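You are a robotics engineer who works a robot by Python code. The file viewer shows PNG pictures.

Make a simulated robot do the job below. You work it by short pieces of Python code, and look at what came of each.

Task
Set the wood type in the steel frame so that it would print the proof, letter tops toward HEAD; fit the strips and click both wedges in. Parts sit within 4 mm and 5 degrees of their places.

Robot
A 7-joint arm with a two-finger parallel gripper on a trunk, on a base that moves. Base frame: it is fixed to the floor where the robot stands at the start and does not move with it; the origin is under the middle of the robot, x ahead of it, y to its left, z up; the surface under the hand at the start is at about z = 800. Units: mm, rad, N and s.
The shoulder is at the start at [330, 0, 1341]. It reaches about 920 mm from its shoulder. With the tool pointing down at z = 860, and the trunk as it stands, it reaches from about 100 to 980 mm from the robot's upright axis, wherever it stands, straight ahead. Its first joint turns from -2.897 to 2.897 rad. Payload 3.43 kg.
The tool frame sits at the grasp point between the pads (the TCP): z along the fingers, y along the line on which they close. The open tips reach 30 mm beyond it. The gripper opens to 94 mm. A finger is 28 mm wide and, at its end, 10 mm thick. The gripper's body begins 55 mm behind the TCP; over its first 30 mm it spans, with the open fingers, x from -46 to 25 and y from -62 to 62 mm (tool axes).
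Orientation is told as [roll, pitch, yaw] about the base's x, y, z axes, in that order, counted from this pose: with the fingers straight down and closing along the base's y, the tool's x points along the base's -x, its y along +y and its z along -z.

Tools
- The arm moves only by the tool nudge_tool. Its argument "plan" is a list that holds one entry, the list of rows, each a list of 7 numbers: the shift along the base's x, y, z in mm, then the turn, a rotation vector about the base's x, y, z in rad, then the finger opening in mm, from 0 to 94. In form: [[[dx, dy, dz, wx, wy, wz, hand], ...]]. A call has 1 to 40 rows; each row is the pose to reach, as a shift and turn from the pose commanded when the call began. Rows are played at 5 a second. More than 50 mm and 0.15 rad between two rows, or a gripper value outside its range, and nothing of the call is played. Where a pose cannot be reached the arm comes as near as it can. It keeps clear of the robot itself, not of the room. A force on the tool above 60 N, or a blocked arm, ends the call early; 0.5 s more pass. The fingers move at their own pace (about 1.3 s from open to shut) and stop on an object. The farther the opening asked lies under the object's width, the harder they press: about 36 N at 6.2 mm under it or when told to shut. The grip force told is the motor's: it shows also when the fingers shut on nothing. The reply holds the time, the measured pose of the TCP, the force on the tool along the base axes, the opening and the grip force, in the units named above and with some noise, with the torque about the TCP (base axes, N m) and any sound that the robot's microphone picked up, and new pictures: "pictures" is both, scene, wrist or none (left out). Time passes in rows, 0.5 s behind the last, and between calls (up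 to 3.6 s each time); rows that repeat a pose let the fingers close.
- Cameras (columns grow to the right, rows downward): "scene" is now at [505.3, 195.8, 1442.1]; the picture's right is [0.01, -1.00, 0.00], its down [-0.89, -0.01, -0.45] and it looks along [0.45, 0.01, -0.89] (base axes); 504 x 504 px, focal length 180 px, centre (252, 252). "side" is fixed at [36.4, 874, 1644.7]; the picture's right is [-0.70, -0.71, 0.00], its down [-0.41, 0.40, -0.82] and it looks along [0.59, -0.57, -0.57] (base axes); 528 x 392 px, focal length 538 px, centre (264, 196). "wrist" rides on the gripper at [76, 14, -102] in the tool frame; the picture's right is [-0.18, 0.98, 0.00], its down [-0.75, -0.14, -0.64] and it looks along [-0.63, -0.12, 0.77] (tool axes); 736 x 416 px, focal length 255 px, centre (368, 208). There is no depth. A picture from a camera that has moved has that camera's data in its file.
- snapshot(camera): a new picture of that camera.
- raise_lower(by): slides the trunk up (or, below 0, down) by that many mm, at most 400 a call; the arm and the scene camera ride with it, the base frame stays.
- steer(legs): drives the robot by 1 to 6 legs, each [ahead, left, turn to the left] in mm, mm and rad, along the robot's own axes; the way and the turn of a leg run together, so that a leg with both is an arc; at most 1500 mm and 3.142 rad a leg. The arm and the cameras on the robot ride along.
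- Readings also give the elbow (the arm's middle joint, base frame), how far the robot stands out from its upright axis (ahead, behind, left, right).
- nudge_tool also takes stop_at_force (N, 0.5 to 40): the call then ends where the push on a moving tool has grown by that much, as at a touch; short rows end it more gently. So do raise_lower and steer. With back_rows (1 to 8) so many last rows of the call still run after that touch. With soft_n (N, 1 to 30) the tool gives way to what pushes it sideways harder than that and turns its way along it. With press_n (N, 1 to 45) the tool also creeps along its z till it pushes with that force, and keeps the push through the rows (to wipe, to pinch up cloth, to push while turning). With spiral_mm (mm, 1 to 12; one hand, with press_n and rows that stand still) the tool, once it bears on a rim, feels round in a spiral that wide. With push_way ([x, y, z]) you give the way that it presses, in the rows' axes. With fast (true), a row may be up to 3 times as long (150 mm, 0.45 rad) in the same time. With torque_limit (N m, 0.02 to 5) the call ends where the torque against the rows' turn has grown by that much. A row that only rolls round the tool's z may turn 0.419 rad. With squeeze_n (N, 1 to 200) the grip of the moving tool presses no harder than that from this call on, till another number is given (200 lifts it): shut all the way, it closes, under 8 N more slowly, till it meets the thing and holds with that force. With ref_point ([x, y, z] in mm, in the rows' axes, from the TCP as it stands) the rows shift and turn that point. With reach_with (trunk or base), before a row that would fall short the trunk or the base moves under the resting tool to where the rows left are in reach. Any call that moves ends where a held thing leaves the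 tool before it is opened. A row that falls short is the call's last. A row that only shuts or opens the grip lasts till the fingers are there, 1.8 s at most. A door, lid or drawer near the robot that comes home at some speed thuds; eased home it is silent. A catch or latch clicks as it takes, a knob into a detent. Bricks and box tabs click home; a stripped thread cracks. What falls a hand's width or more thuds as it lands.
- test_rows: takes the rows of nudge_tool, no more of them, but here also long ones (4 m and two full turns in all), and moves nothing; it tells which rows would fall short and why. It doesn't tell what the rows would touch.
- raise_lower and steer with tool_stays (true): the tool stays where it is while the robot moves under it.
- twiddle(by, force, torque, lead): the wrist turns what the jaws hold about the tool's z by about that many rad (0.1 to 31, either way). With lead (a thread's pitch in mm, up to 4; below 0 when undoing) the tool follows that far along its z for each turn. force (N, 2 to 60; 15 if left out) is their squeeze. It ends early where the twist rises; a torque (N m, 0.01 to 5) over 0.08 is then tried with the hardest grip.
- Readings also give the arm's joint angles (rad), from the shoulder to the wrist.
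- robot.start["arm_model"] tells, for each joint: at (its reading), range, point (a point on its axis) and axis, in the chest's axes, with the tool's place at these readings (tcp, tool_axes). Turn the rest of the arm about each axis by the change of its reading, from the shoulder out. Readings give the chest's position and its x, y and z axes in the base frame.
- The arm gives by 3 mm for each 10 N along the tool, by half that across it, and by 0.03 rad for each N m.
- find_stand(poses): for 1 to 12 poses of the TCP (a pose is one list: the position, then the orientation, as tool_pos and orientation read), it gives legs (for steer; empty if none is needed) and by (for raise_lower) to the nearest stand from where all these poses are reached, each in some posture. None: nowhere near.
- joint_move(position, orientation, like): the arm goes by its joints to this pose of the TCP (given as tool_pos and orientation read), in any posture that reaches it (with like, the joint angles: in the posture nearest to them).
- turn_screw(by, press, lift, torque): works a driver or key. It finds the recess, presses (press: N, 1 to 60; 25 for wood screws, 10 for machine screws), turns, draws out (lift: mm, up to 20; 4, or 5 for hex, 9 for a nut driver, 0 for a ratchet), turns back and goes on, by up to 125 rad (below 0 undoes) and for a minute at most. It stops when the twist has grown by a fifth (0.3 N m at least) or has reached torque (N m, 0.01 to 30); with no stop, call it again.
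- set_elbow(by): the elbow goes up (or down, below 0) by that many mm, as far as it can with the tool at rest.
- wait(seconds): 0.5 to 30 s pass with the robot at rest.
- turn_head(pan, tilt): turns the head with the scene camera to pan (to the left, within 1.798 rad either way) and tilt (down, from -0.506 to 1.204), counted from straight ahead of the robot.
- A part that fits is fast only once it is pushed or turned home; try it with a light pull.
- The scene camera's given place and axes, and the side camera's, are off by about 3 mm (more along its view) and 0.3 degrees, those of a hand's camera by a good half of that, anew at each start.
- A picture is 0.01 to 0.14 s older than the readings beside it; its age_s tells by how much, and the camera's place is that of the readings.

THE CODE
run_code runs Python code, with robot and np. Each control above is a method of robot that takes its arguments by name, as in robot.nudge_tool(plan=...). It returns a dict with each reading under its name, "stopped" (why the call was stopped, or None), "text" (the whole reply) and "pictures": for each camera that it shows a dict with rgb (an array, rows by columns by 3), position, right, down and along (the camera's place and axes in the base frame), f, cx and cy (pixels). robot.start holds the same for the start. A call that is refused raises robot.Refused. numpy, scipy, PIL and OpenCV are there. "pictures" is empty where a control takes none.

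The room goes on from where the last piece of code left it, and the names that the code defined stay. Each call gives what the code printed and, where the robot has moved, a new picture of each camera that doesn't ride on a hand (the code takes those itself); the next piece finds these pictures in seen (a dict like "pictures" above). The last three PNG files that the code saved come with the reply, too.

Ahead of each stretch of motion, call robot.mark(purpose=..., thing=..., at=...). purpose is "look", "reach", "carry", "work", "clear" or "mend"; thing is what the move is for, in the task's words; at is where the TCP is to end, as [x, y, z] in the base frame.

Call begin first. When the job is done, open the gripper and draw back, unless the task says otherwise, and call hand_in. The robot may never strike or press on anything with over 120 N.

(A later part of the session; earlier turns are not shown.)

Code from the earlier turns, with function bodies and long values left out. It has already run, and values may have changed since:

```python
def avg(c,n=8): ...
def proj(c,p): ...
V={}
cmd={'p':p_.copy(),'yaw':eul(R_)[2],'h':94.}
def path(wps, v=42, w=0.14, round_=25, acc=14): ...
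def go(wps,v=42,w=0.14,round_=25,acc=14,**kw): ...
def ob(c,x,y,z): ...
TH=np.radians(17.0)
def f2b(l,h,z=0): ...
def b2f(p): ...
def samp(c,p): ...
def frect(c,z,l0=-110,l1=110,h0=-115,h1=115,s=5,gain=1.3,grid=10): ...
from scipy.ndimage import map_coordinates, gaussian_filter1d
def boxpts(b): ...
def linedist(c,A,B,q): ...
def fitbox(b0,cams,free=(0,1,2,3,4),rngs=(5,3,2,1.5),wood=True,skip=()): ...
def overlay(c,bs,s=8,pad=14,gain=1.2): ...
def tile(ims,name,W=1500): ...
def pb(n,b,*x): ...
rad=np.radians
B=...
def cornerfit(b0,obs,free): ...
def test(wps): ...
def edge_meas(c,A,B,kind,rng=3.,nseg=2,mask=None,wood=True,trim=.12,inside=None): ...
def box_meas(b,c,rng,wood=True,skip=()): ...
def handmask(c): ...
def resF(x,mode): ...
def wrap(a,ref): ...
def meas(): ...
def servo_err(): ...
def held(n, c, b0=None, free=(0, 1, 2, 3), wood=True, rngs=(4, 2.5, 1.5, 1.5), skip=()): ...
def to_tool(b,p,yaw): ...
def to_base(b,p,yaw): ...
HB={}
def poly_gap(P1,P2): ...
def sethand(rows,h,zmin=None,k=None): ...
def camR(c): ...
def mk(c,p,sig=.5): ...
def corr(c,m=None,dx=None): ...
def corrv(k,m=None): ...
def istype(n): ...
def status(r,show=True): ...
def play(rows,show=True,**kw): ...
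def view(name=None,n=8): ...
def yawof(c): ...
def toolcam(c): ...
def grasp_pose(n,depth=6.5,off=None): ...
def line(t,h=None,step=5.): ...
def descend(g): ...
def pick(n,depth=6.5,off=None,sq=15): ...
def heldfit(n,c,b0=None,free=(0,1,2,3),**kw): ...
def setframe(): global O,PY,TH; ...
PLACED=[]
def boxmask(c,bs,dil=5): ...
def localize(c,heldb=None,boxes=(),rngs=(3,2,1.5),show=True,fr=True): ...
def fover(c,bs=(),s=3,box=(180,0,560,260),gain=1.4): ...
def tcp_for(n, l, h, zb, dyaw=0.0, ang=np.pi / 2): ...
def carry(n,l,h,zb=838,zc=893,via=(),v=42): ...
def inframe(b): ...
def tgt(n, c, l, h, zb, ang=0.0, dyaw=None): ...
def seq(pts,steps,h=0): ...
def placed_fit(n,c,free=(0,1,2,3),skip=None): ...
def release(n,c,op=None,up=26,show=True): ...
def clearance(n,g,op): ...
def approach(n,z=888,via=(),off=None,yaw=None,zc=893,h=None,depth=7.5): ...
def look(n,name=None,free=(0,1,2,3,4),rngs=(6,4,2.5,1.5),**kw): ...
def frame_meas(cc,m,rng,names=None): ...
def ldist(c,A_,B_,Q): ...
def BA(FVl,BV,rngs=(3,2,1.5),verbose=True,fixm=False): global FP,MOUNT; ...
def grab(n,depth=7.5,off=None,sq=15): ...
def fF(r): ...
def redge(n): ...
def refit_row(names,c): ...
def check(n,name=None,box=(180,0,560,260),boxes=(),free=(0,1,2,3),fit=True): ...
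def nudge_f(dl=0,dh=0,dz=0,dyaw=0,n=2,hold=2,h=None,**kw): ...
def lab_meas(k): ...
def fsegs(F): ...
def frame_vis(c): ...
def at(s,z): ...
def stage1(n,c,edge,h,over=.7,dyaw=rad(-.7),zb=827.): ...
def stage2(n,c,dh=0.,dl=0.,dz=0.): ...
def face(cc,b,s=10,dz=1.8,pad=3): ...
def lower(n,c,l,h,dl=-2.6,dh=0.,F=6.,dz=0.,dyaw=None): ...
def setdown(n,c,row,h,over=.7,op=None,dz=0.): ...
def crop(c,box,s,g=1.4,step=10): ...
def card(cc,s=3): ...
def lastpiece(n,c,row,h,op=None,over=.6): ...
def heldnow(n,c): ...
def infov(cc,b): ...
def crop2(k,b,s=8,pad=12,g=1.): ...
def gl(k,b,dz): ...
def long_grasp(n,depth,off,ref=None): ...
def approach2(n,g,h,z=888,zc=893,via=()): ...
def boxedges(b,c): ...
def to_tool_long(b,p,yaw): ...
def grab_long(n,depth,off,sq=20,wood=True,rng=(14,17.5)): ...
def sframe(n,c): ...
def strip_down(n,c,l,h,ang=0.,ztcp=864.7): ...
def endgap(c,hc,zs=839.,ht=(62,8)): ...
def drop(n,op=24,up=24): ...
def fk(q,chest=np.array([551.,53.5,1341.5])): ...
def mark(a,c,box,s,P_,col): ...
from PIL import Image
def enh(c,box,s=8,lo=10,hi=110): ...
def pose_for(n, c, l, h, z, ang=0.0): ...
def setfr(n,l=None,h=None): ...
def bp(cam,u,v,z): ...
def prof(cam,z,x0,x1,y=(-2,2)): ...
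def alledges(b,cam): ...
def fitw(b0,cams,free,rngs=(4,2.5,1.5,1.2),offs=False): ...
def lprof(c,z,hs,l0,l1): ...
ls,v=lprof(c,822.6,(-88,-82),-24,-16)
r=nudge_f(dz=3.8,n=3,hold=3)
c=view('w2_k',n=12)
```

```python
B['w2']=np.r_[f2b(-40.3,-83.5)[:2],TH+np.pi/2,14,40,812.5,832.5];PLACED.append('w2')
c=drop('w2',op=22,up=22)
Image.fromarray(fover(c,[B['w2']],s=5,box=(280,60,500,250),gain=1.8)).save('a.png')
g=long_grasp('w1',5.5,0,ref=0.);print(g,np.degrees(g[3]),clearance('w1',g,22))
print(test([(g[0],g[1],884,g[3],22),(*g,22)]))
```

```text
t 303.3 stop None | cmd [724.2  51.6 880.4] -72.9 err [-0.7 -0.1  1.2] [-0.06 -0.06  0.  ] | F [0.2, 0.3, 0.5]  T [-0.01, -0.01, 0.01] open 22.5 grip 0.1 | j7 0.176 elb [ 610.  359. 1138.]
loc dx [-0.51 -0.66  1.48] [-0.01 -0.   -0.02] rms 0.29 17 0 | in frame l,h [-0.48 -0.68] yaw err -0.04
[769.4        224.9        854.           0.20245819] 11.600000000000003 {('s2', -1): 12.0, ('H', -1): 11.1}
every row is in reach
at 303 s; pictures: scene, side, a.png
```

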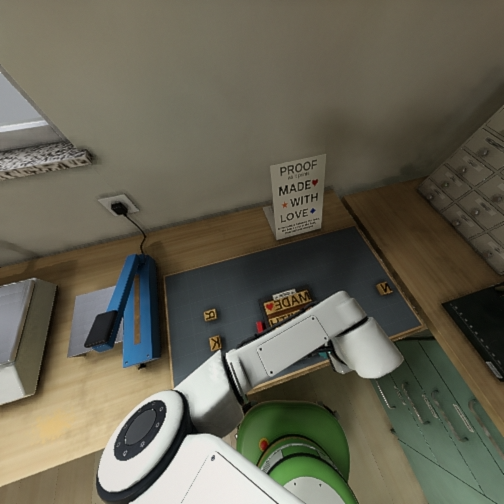

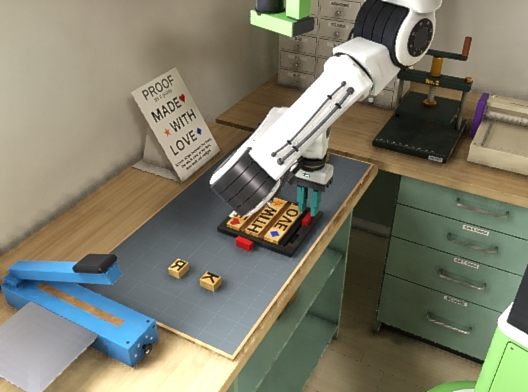

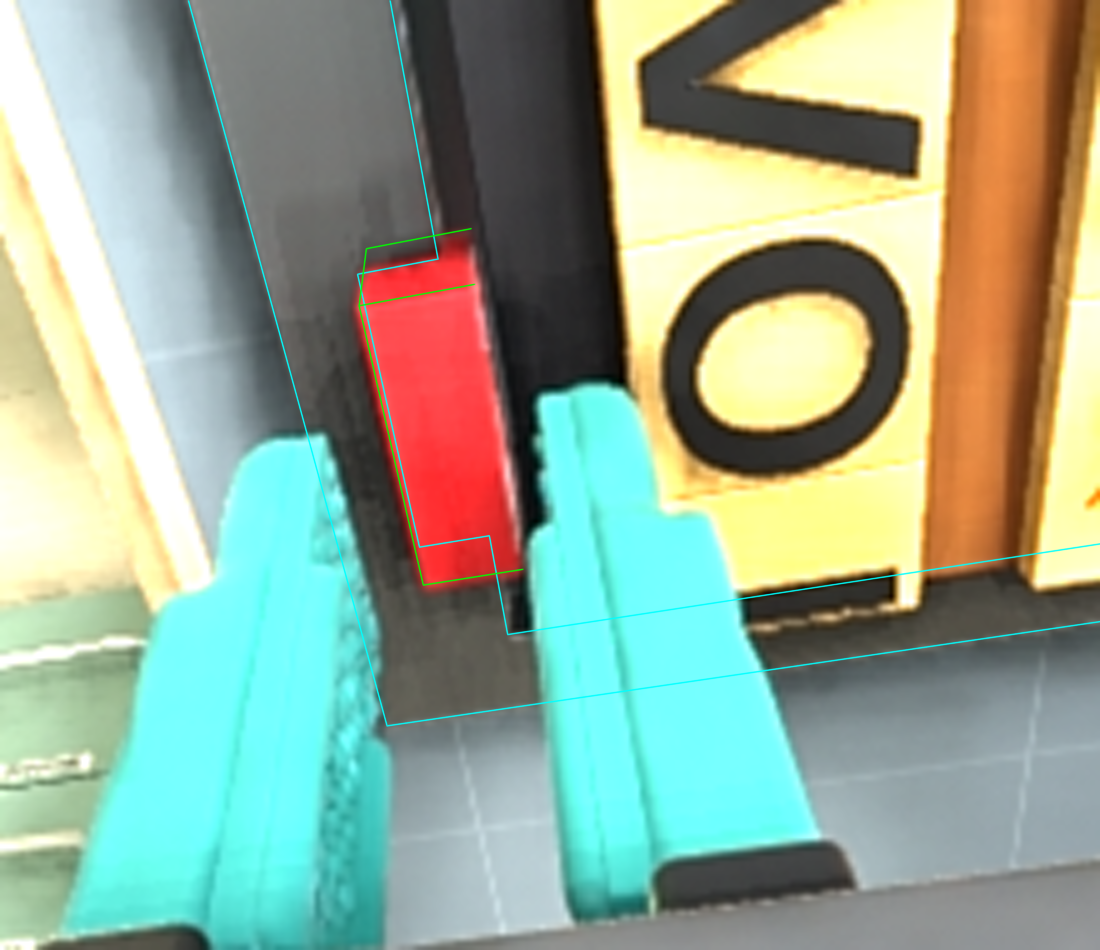

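```python
r=approach2('w1',g,22,z=882,zc=888)
c=view('w1_a',n=16);localize(c)
b,e,m,o=fitw(B['w1'],[corr(c)],(0,1,2));pb('w1',b,e,m)
Image.fromarray(fover(c,[b],s=5,box=(240,60,480,260),gain=1.4)).save('a.png')
```

```text
t 306.6 stop None | cmd [769.4 224.9 882. ] 11.6 err [-0.4 -1.   0.2] [ 0.    0.29 -0.26] | F [0.3, -1.1, 0.2]  T [0.01, -0.02, -0.02] open 22.5 grip 0.0 | j7 -0.442 elb [ 458.  340. 1119.]
loc dx [ 0.22 -0.41  0.84] [-0.02 -0.    0.01] rms 0.14 14 0 | in frame l,h [-0.46  0.09] yaw err -0.29
w1 [770.7 225.6] 12.1 [ 14.   40.  809.5 829.5] 0.22 9
at 307 s; pictures: scene, side, a.png
```

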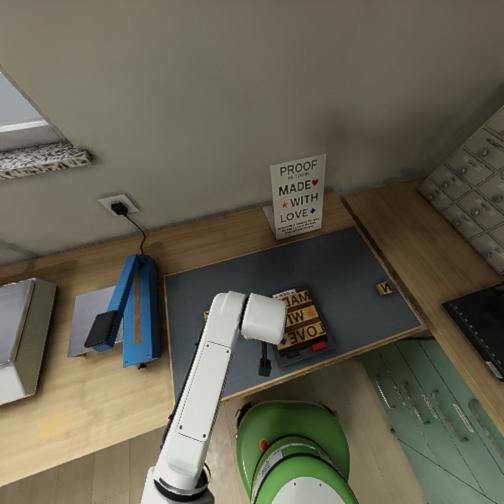

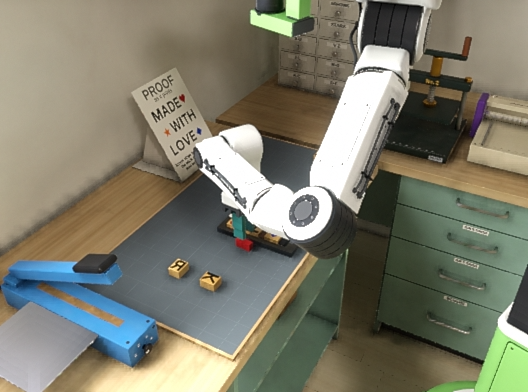

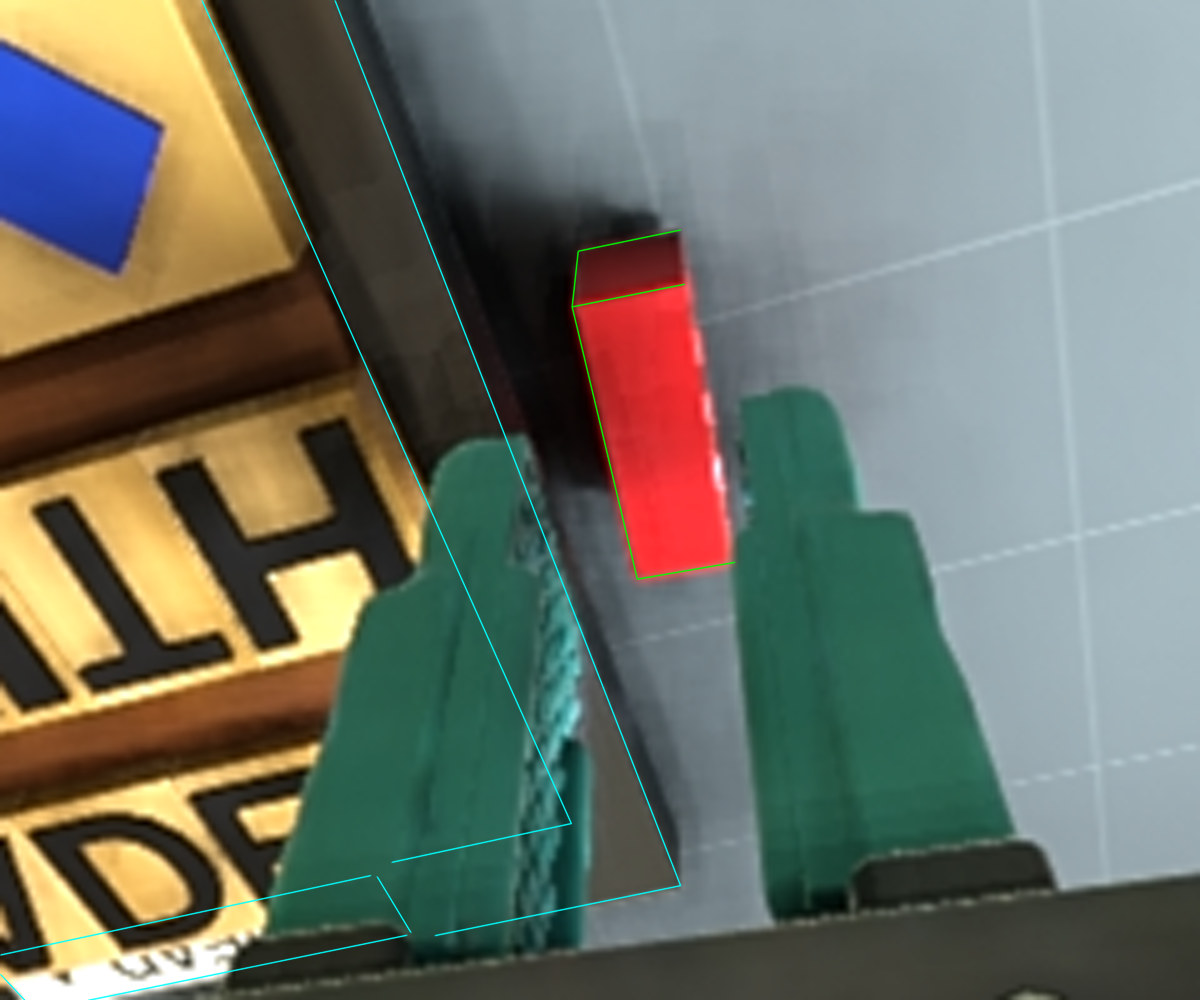

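```python
B['w1'][:3]=[770.3,225.8,rad(12.2)]
g=long_grasp('w1',5,0)
robot.mark(purpose="reach",thing="red wedge",at=[float(x) for x in g[:3]])
ov=grab_long('w1',5,0,sq=35,wood=False,rng=(10,16))
c=view('w1_g',n=24);localize(c,'w1');d=toolcam(c)
b,e,m,o=fitw(np.array([0,0,0,14,40,-45,-25.]),[d],(0,1,2),rngs=(3,2,1.5));pb('held',b,e,m)
tile([enh(V[k],(320,90,420,210),s=6,lo=0,hi=220) for k in ['w2_g','w1_g']],'b.png')
Image.fromarray(overlay(d,[b],4,30)).save('a.png')
```

```text
t 308.2 stop None | cmd [770.3 225.8 854.5] 12.2 err [ 0.  -1.4  0.5] [-0.06  0.17 -0.34] | F [0.0, -0.6, 0.2]  T [0.0, 0.0, 0.0] open 22.5 grip 0.2 | j7 -0.424 elb [ 459.  331. 1110.]
t 309.0 stop None | cmd [770.3 225.8 854.5] 12.2 err [ 0.3 -1.2  0.4] [0.06 0.23 0.23] | F [-0.1, 0.4, 0.7] [0.09, -0.15, -0.1] T [-0.01, 0.05, 0.01] open 12.4 grip 35.7 | j7 -0.431 elb [ 458.  330. 1110.]
held [-0.2  0.3] 1.2 [ 14.  40. -45. -25.] 0.24 8
loc dx [-0.26 -0.54  0.09] [-0.   -0.   -0.01] rms 0.1 7 0 | in frame l,h [-0.44 -0.41] yaw err 0.07
held [-0.1  0.3] 1.2 [ 14.  40. -45. -25.] 0.22 8
at 309 s; pictures: scene, side, b.png, a.png
```

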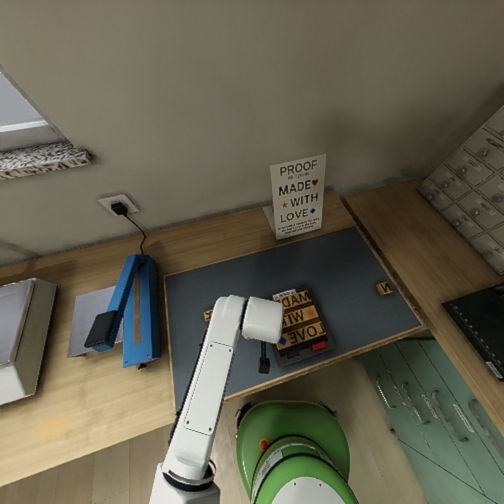

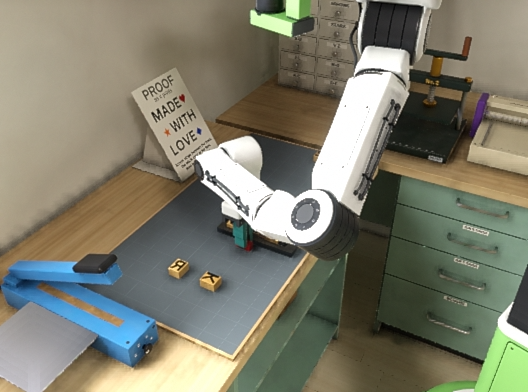

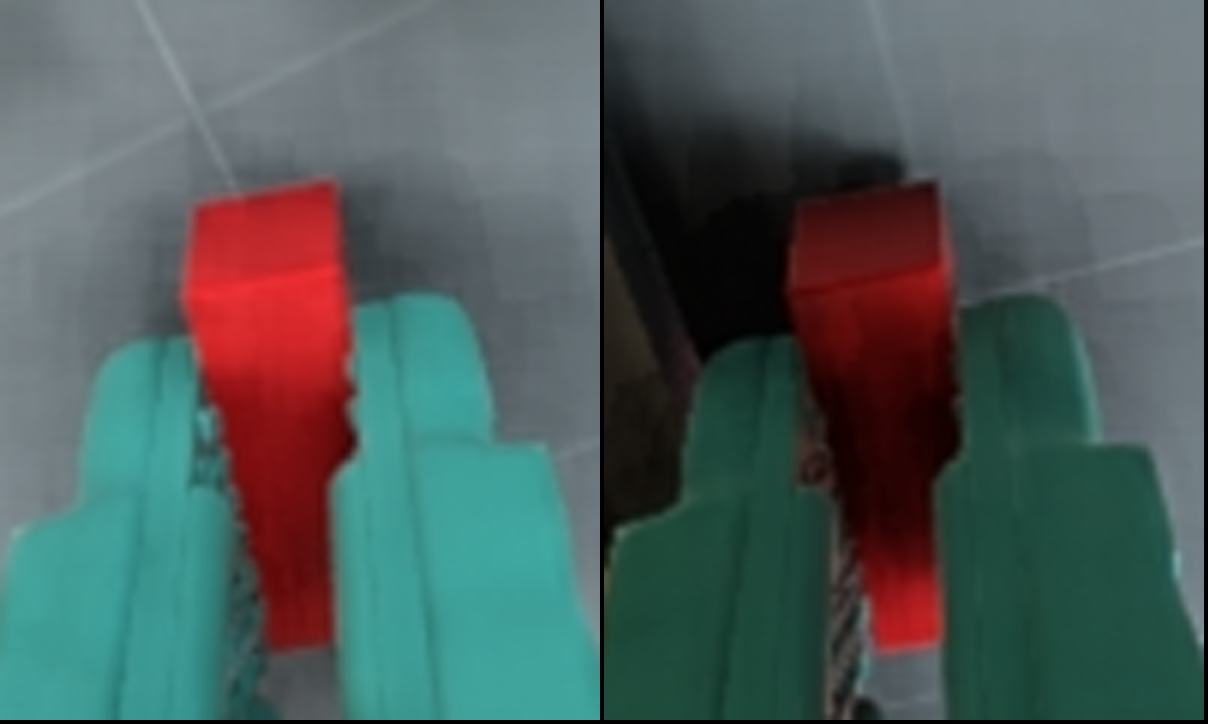

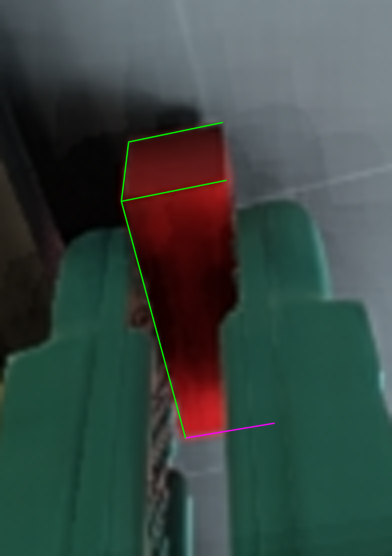

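```python
HB['w1']=np.array([-0.1,0.1,0,14,40,-45,-25.])
r=carry('w1',39.6,-83.1,zb=827.2,zc=891,v=38)
c=view('w1_h',n=24);localize(c,'w1');sframe('w1',c)
Image.fromarray(fover(c,[heldnow('w1',c),B['w2']],s=5,box=(280,40,500,250),gain=1.8)).save('a.png')
Image.fromarray(frect(corr(c),822.6,30,100,-105,-55,s=18,gain=2.6,grid=5)).save('b.png')
def rededge(c,l0,l1,hs=(-88,-79)):
    ls,v=lprof(c,822.6,hs,l0,l1);d=-gaussian_filter1d(v[:,0],2,order=1);e=ls[np.argmax(d)]
    cc=corr(c);lc=b2f(cc['position'])[0];zc=cc['position'][2];zb=cc['p'][2]-45
    t=lc+(e-lc)*(zc-zb)/(zc-822.6);print('  red edge in wall plane %.2f, true %.2f, bottom z %.1f'%(e,t,zb));return t
rededge(c,54,63);rededge(V['w2_p'],-24,-16);rededge(V['w2_h'],-24,-16)
```

```text
t 312.4 stop None | cmd [700.2 127.7 872.2] -73.1 err [ 1.1 -1.4  1.2] [0.23 0.11 0.06] | F [0.0, 0.0, 0.0]  T [-0.02, -0.02, 0.04] open 12.4 grip 35.8 | j7 0.37 elb [ 538.  395. 1192.]
loc dx [-0.   -0.91  0.81] [-0.01 -0.01  0.01] rms 0.22 16 0 | in frame l,h [-0.87 -0.27] yaw err 0.03
  w1 in frame l 38.73 h -83.37 ang 0.03  z 828.0 | left end 58.73 right end 18.73
  red edge in wall plane 57.20, true 59.21, bottom z 828.0
  red edge in wall plane -20.70, true -20.12, bottom z 824.2
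  red edge in wall plane -21.10, true -18.93, bottom z 828.4
at 312 s; pictures: scene, side, a.png, b.png
```

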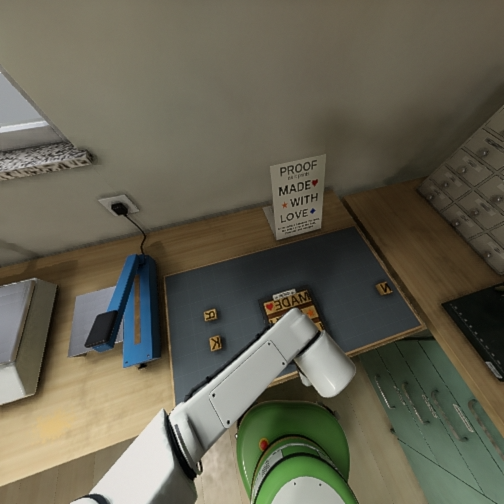

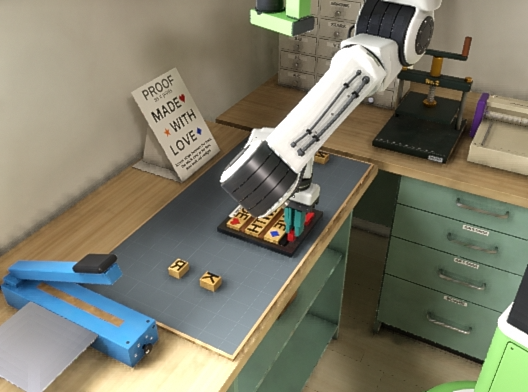

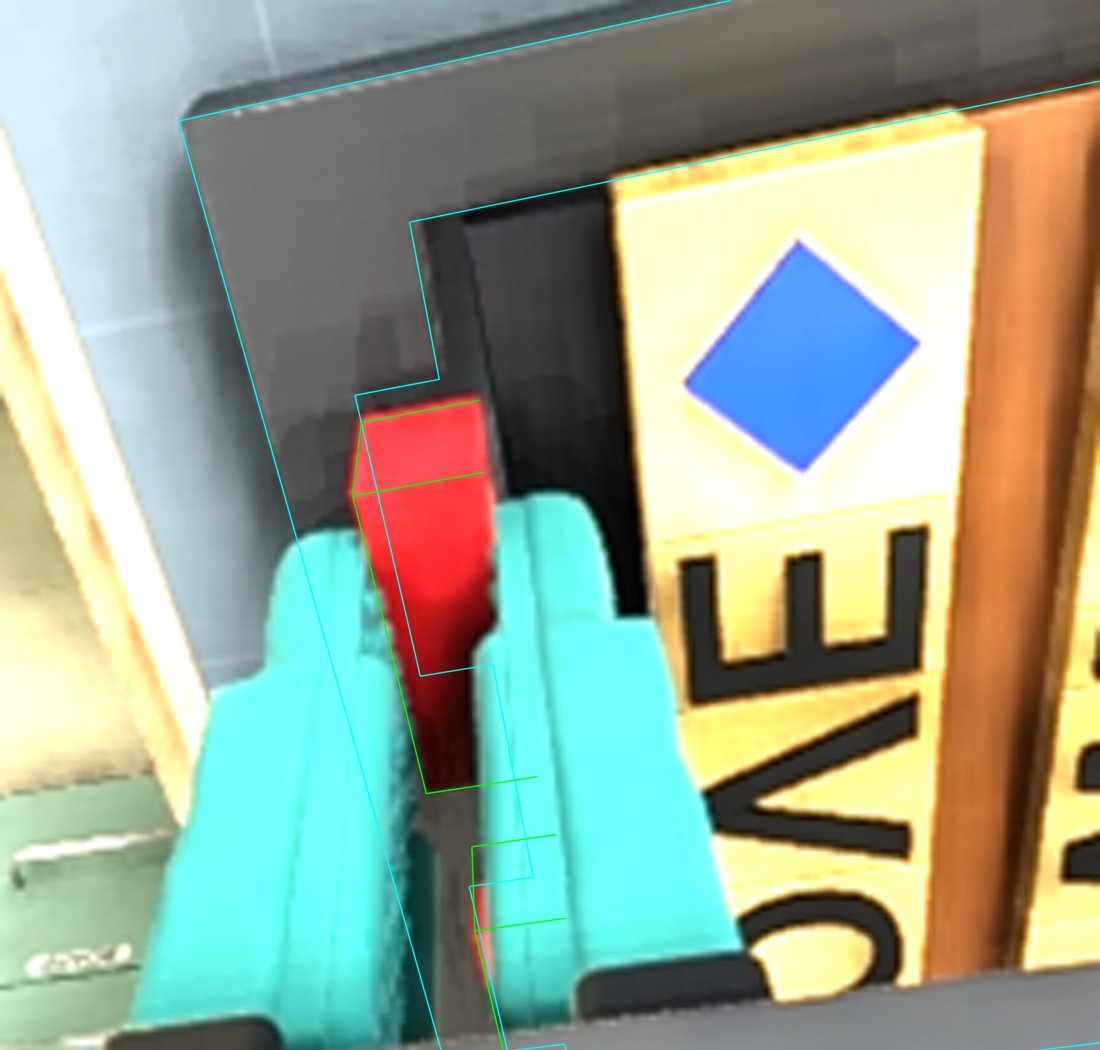

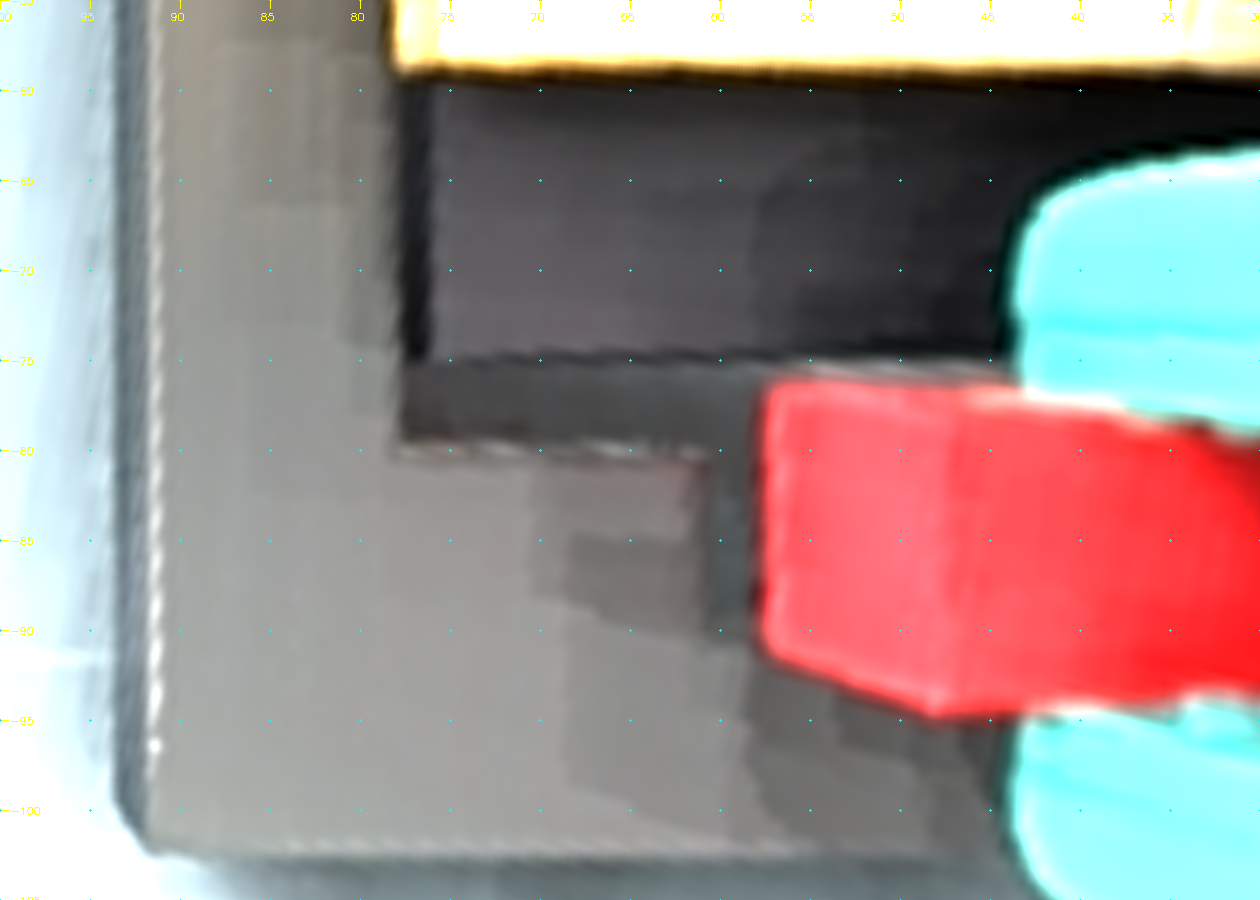

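```python
r=nudge_f(dl=0.7,dh=0.15,dz=-3.9,n=3,hold=0,stop_at_force=3)
c=view('w1_p',n=24);localize(c,'w1');sframe('w1',c);rededge(c,54,63)
Image.fromarray(frect(corr(c),822.6,30,100,-105,-55,s=18,gain=2.6,grid=5)).save('b.png')
```

```text
t 313.2 stop None | cmd [700.1 128.4 868.3] -73.1 err [ 0.1 -1.1  1.8] [0.17 0.11 0.06] | F [-0.2, -0.4, -0.2]  T [0.04, -0.01, 0.0] open 12.4 grip 36.1 | j7 0.384 elb [ 535.  393. 1186.]
  force l,h,z [-0.3 -0.3 -0.2]
loc dx [ 0.03 -0.6   1.86] [-0.01 -0.01  0.01] rms 0.27 16 0 | in frame l,h [-0.58 -0.15] yaw err 0.02
  w1 in frame l 39.72 h -83.10 ang 0.02  z 825.2 | left end 59.72 right end 19.72
  red edge in wall plane 59.20, true 60.16, bottom z 825.2
at 313 s; pictures: scene, side, b.png
```

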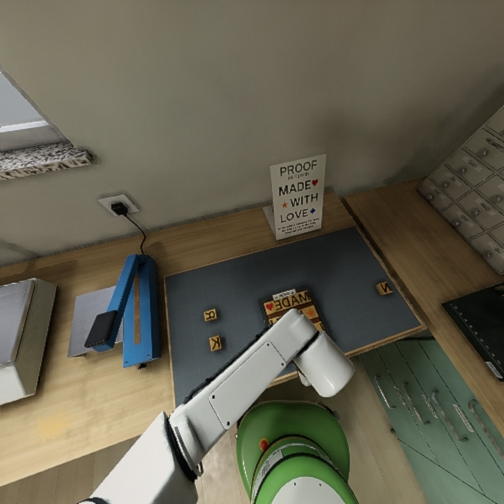

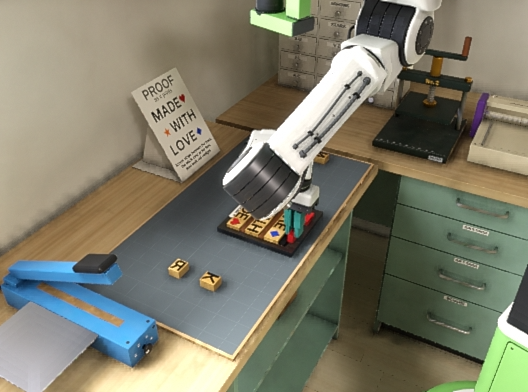

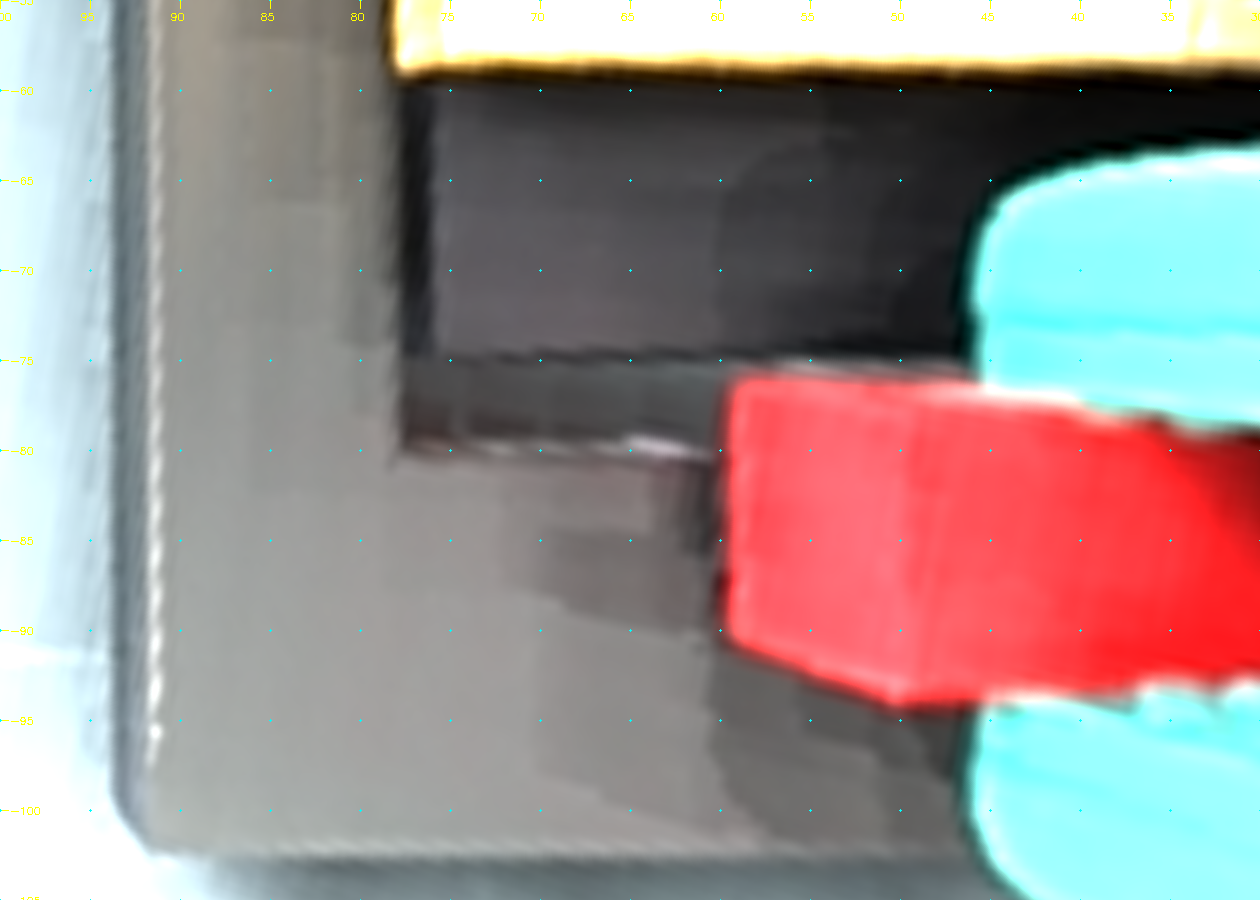

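```python
robot.mark(purpose="work",thing="red wedge",at=[float(cmd['p'][0]),float(cmd['p'][1]),857.5])
r=nudge_f(dl=-0.1,dh=0,dz=-14.0,n=10,hold=2,stop_at_force=7)
c=view('w1_i',n=16);localize(c,'w1',rngs=(4,3,2,1.5));sframe('w1',c)
Image.fromarray(fover(c,[heldnow('w1',c)],s=6,box=(280,60,460,230),gain=1.8)).save('a.png')
```

```text
t 316.0 stop stopped in row 11: the force on the tool changed by as much as was asked; the commanded pose now lies on the row's line, as far along as the tool got | cmd [698.7 126.8 858.8] -73.0 err [0. 0. 0.] [0.17 0.11 0.  ] | F [-0.2, -0.4, 1.3]  T [-0.07, 0.04, 0.0] open 12.4 grip 35.7 | j7 0.386 elb [ 539.  391. 1181.]
   >> heard: snap
   >> stopped in row 11: the force on the tool changed by as much as was asked; the commanded pose now lies on the row's line, as far along as the tool got
  force l,h,z [-0.3 -0.3  1.3]
loc dx [ 0.03  0.44 -0.03] [-0.01 -0.01  0.02] rms 0.32 14 0 | in frame l,h [0.41 0.16] yaw err -0.01
  w1 in frame l 39.58 h -84.61 ang 0.05  z 813.8 | left end 59.58 right end 19.58
at 316 s; pictures: scene, side, a.png
```

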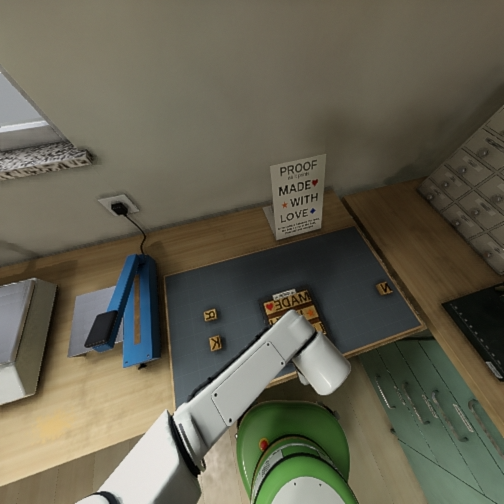

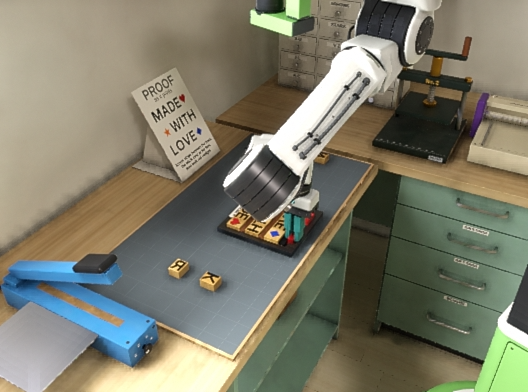

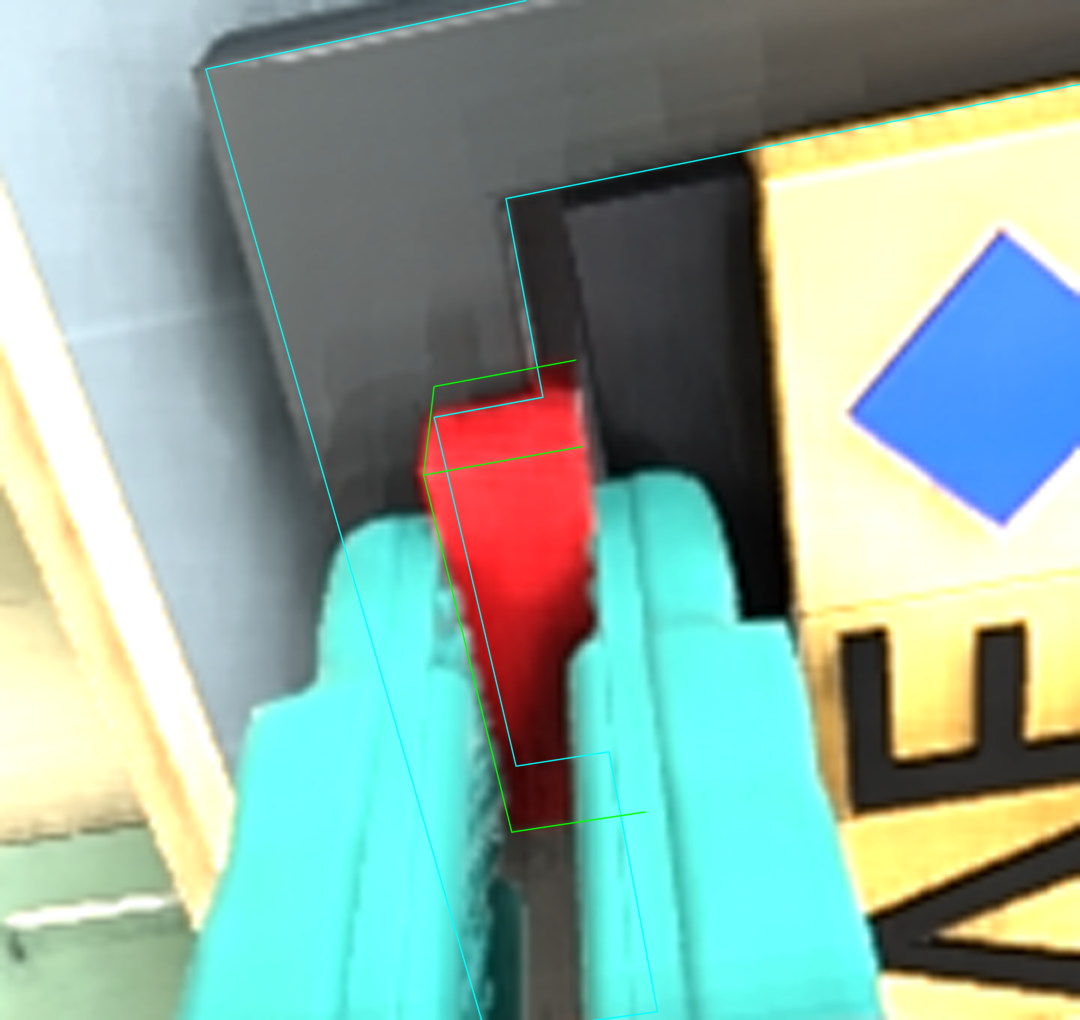

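```python
V['w1_i']['dx'][:2]=(f2b(0.5,1.4)-f2b(0,0))[:2];localize(V['w1_i'],'w1',rngs=(2,1.5));sframe('w1',V['w1_i'])
r=nudge_f(dz=1.9,n=2,hold=3)
c=view('w1_k',n=12);c['dx']=V['w1_i']['dx'].copy();c['dx'][2]-=1.9;localize(c,'w1',rngs=(3,2,1.5));sframe('w1',c)
tile([enh(V[k],(300,70,440,210),s=5,lo=0,hi=170) for k in ['w1_i','w1_k']],'a.png')
print(np.abs(V['w1_i']['rgb']-c['rgb']).mean())
```

```text
loc dx [ 0.92  0.6  -0.69] [-0.01 -0.    0.02] rms 0.24 15 0 | in frame l,h [0.3  1.06] yaw err -0.01
  w1 in frame l 39.47 h -83.71 ang 0.05  z 813.1 | left end 59.47 right end 19.47
t 317.1 stop None | cmd [698.7 126.8 860.7] -73.0 err [ 0.   0.  -1.9] [0.17 0.11 0.  ] | F [-0.7, -0.8, -5.4] [-0.65, -0.32, -5.8] T [-0.08, 0.04, 0.0] open 12.4 grip 35.6 | j7 0.386 elb [ 534.  389. 1181.]
  force l,h,z [-0.1 -0.7 -5.8]
loc dx [-0.16  0.44 -1.65] [-0.01  0.01  0.02] rms 0.28 13 0 | in frame l,h [ 0.47 -0.03] yaw err -0.0
  w1 in frame l 39.64 h -84.79 ang 0.06  z 814.1 | left end 59.64 right end 19.64
3.646989689844331
at 317 s; pictures: scene, side, a.png
```

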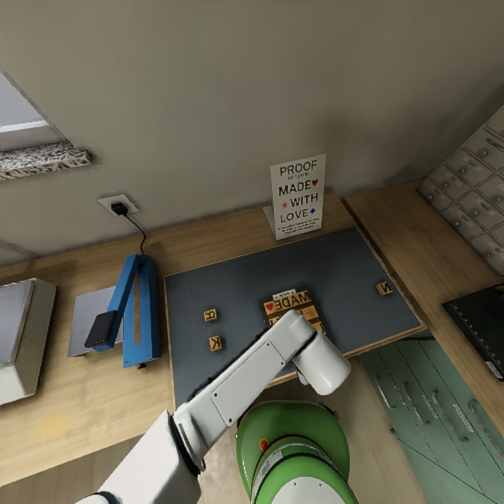

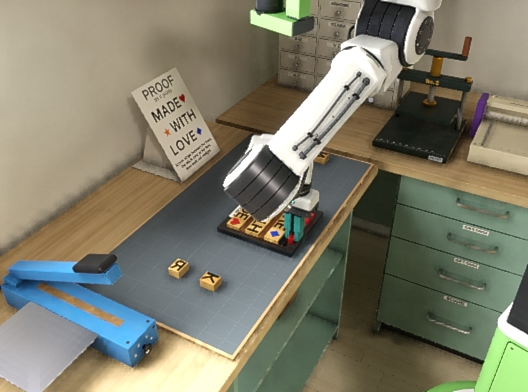

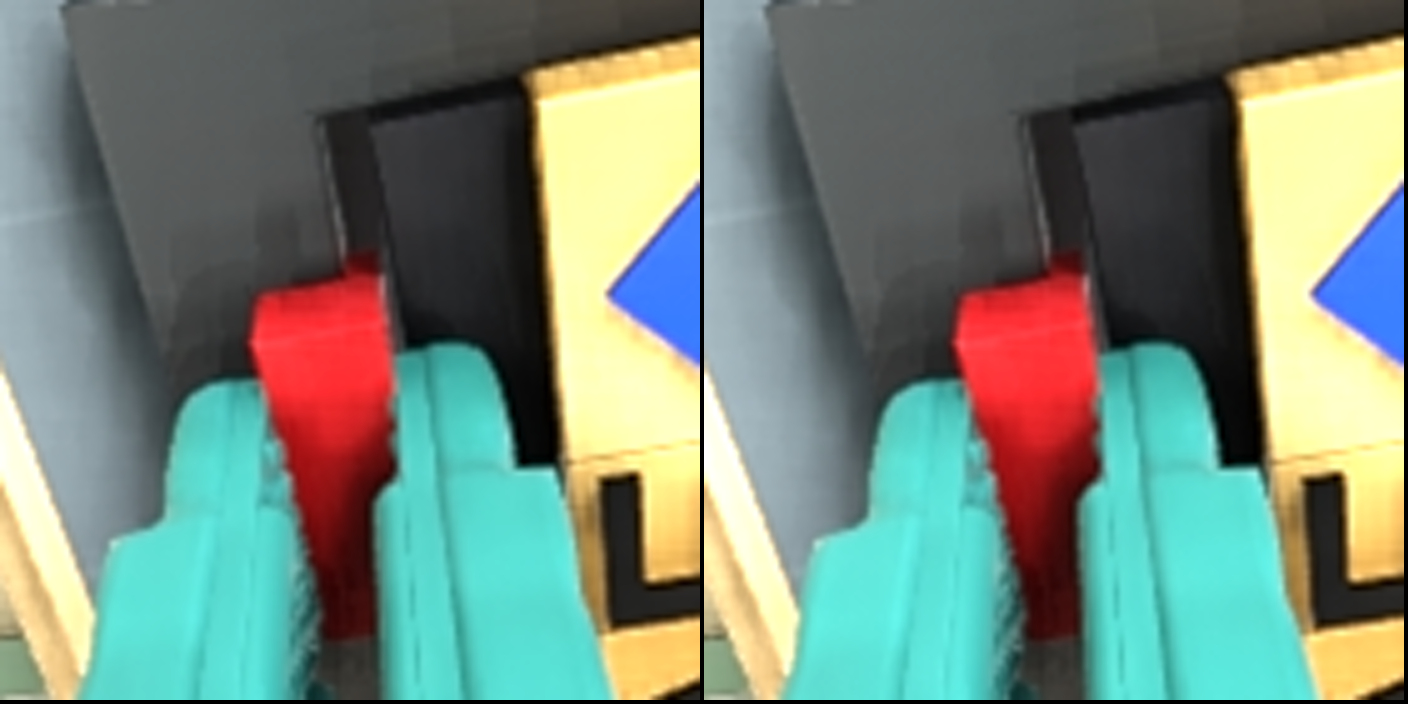

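```python
B['w1']=np.r_[f2b(39.6,-83.6)[:2],TH+np.pi/2,14,40,812.5,832.5];PLACED.append('w1')
p=cmd['p'];y=cmd['yaw']
cc=corr(c)
for l,h,z in [(30,-25,980),(30,-25,1010),(30,-25,1040),(40,-15,1000)]:
    q=f2b(l,h);q[2]=z
    k=dict(cc);k['position']=cc['position']+q-cc['p']
    pts=proj(k,np.array([f2b(a,b_,832.) for a,b_ in [(78,81),(78,-91),(-78,81),(-78,-91)]]))
    print((l,h,z),q.round(0),pts.round(0).tolist(),test([(p[0],p[1],890,y,22),(*q,y,80)]))
Image.fromarray((cc['mask']*255).astype(np.uint8)).save('a.png')
```

```text
(30, -25, 980) [759. 136. 980.] [[493.0, 12.0], [283.0, 59.0], [476.0, 179.0], [333.0, 201.0]] every row is in reach
(30, -25, 1010) [ 759.  136. 1010.] [[480.0, 10.0], [291.0, 53.0], [468.0, 166.0], [335.0, 187.0]] every row is in reach
(30, -25, 1040) [ 759.  136. 1040.] [[469.0, 9.0], [298.0, 48.0], [462.0, 154.0], [337.0, 174.0]] every row is in reach
(40, -15, 1000) [ 765.  148. 1000.] [[471.0, 28.0], [283.0, 69.0], [462.0, 178.0], [329.0, 198.0]] every row is in reach
at 317 s; pictures: scene, side, a.png
```

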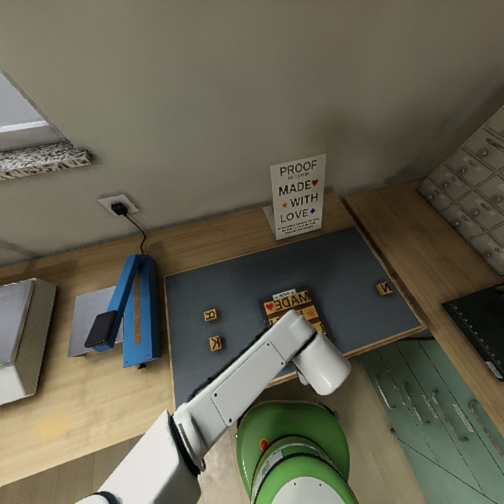

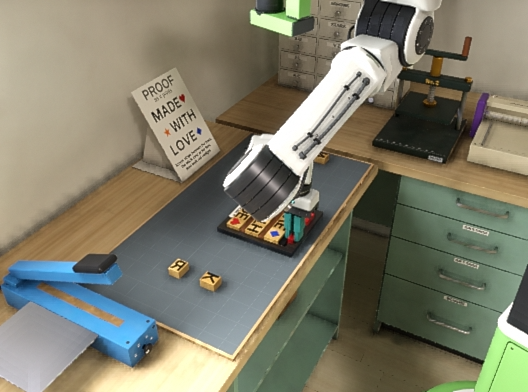

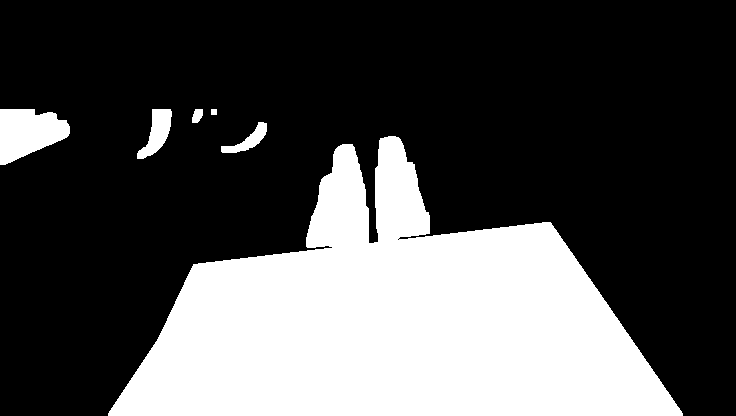

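```python
q=f2b(35,-10);q[2]=1005
robot.mark(purpose="clear",thing="red wedge",at=[float(x) for x in q])
p=cmd['p'].copy();y=cmd['yaw']
rows=path([(p[0],p[1],905,y,22),(*q,y,22)],v=30,round_=20,acc=7)
rows[:,4]=np.where(rows[:,2]>895,94,22)
rows=np.vstack([[p[0],p[1],p[2]-1.0,y,22],rows]);print(rows.round(1))
r=play(rows,squeeze_n=200)
c=view('fin',n=30);localize(c,rngs=(3,2,1.5))
Image.fromarray(frect(corr(c),832.3,-100,100,-110,105,s=5,gain=1.3,grid=10)).save('a.png')
Image.fromarray(fover(c,[B[k] for k in PLACED],s=5,box=(250,0,510,220),gain=1.5)).save('b.png')
sd=avg('side',12)
Image.fromarray(enh(sd,(150,130,350,300),s=6,lo=0,hi=220)).save('c.png')
```

```text
[[ 698.7  126.8  859.7   -1.3   22. ]
 [ 698.7  126.8  865.3   -1.3   22. ]
 [ 698.7  126.8  876.3   -1.3   22. ]
 [ 699.3  127.   893.9   -1.3   22. ]
 [ 707.3  128.9  916.4   -1.3   94. ]
 [ 723.4  132.9  938.9   -1.3   94. ]
 [ 739.6  136.9  961.2   -1.3   94. ]
 [ 753.3  140.2  980.    -1.3   94. ]
 [ 763.1  142.7  993.5   -1.3   94. ]
 [ 769.2  144.2 1001.9   -1.3   94. ]
 [ 771.5  144.7 1005.    -1.3   94. ]]
t 319.7 stop None | cmd [ 771.5  144.7 1005. ] -73.0 err [ 1.1  1.8 -1.4] [0.17 0.11 0.06] | F [-0.4, 0.1, 0.0]  T [0.02, -0.01, -0.02] open 93.9 grip 0.1 | j7 0.394 elb [ 587.  413. 1256.]
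   >> heard: pop
loc dx [ 1.68  0.18 -0.79] [ 0.01 -0.01  0.01] rms 0.26 28 0 | in frame l,h [-0.32  1.66] yaw err 0.03
at 320 s; pictures: scene, side, a.png, b.png, c.png
```

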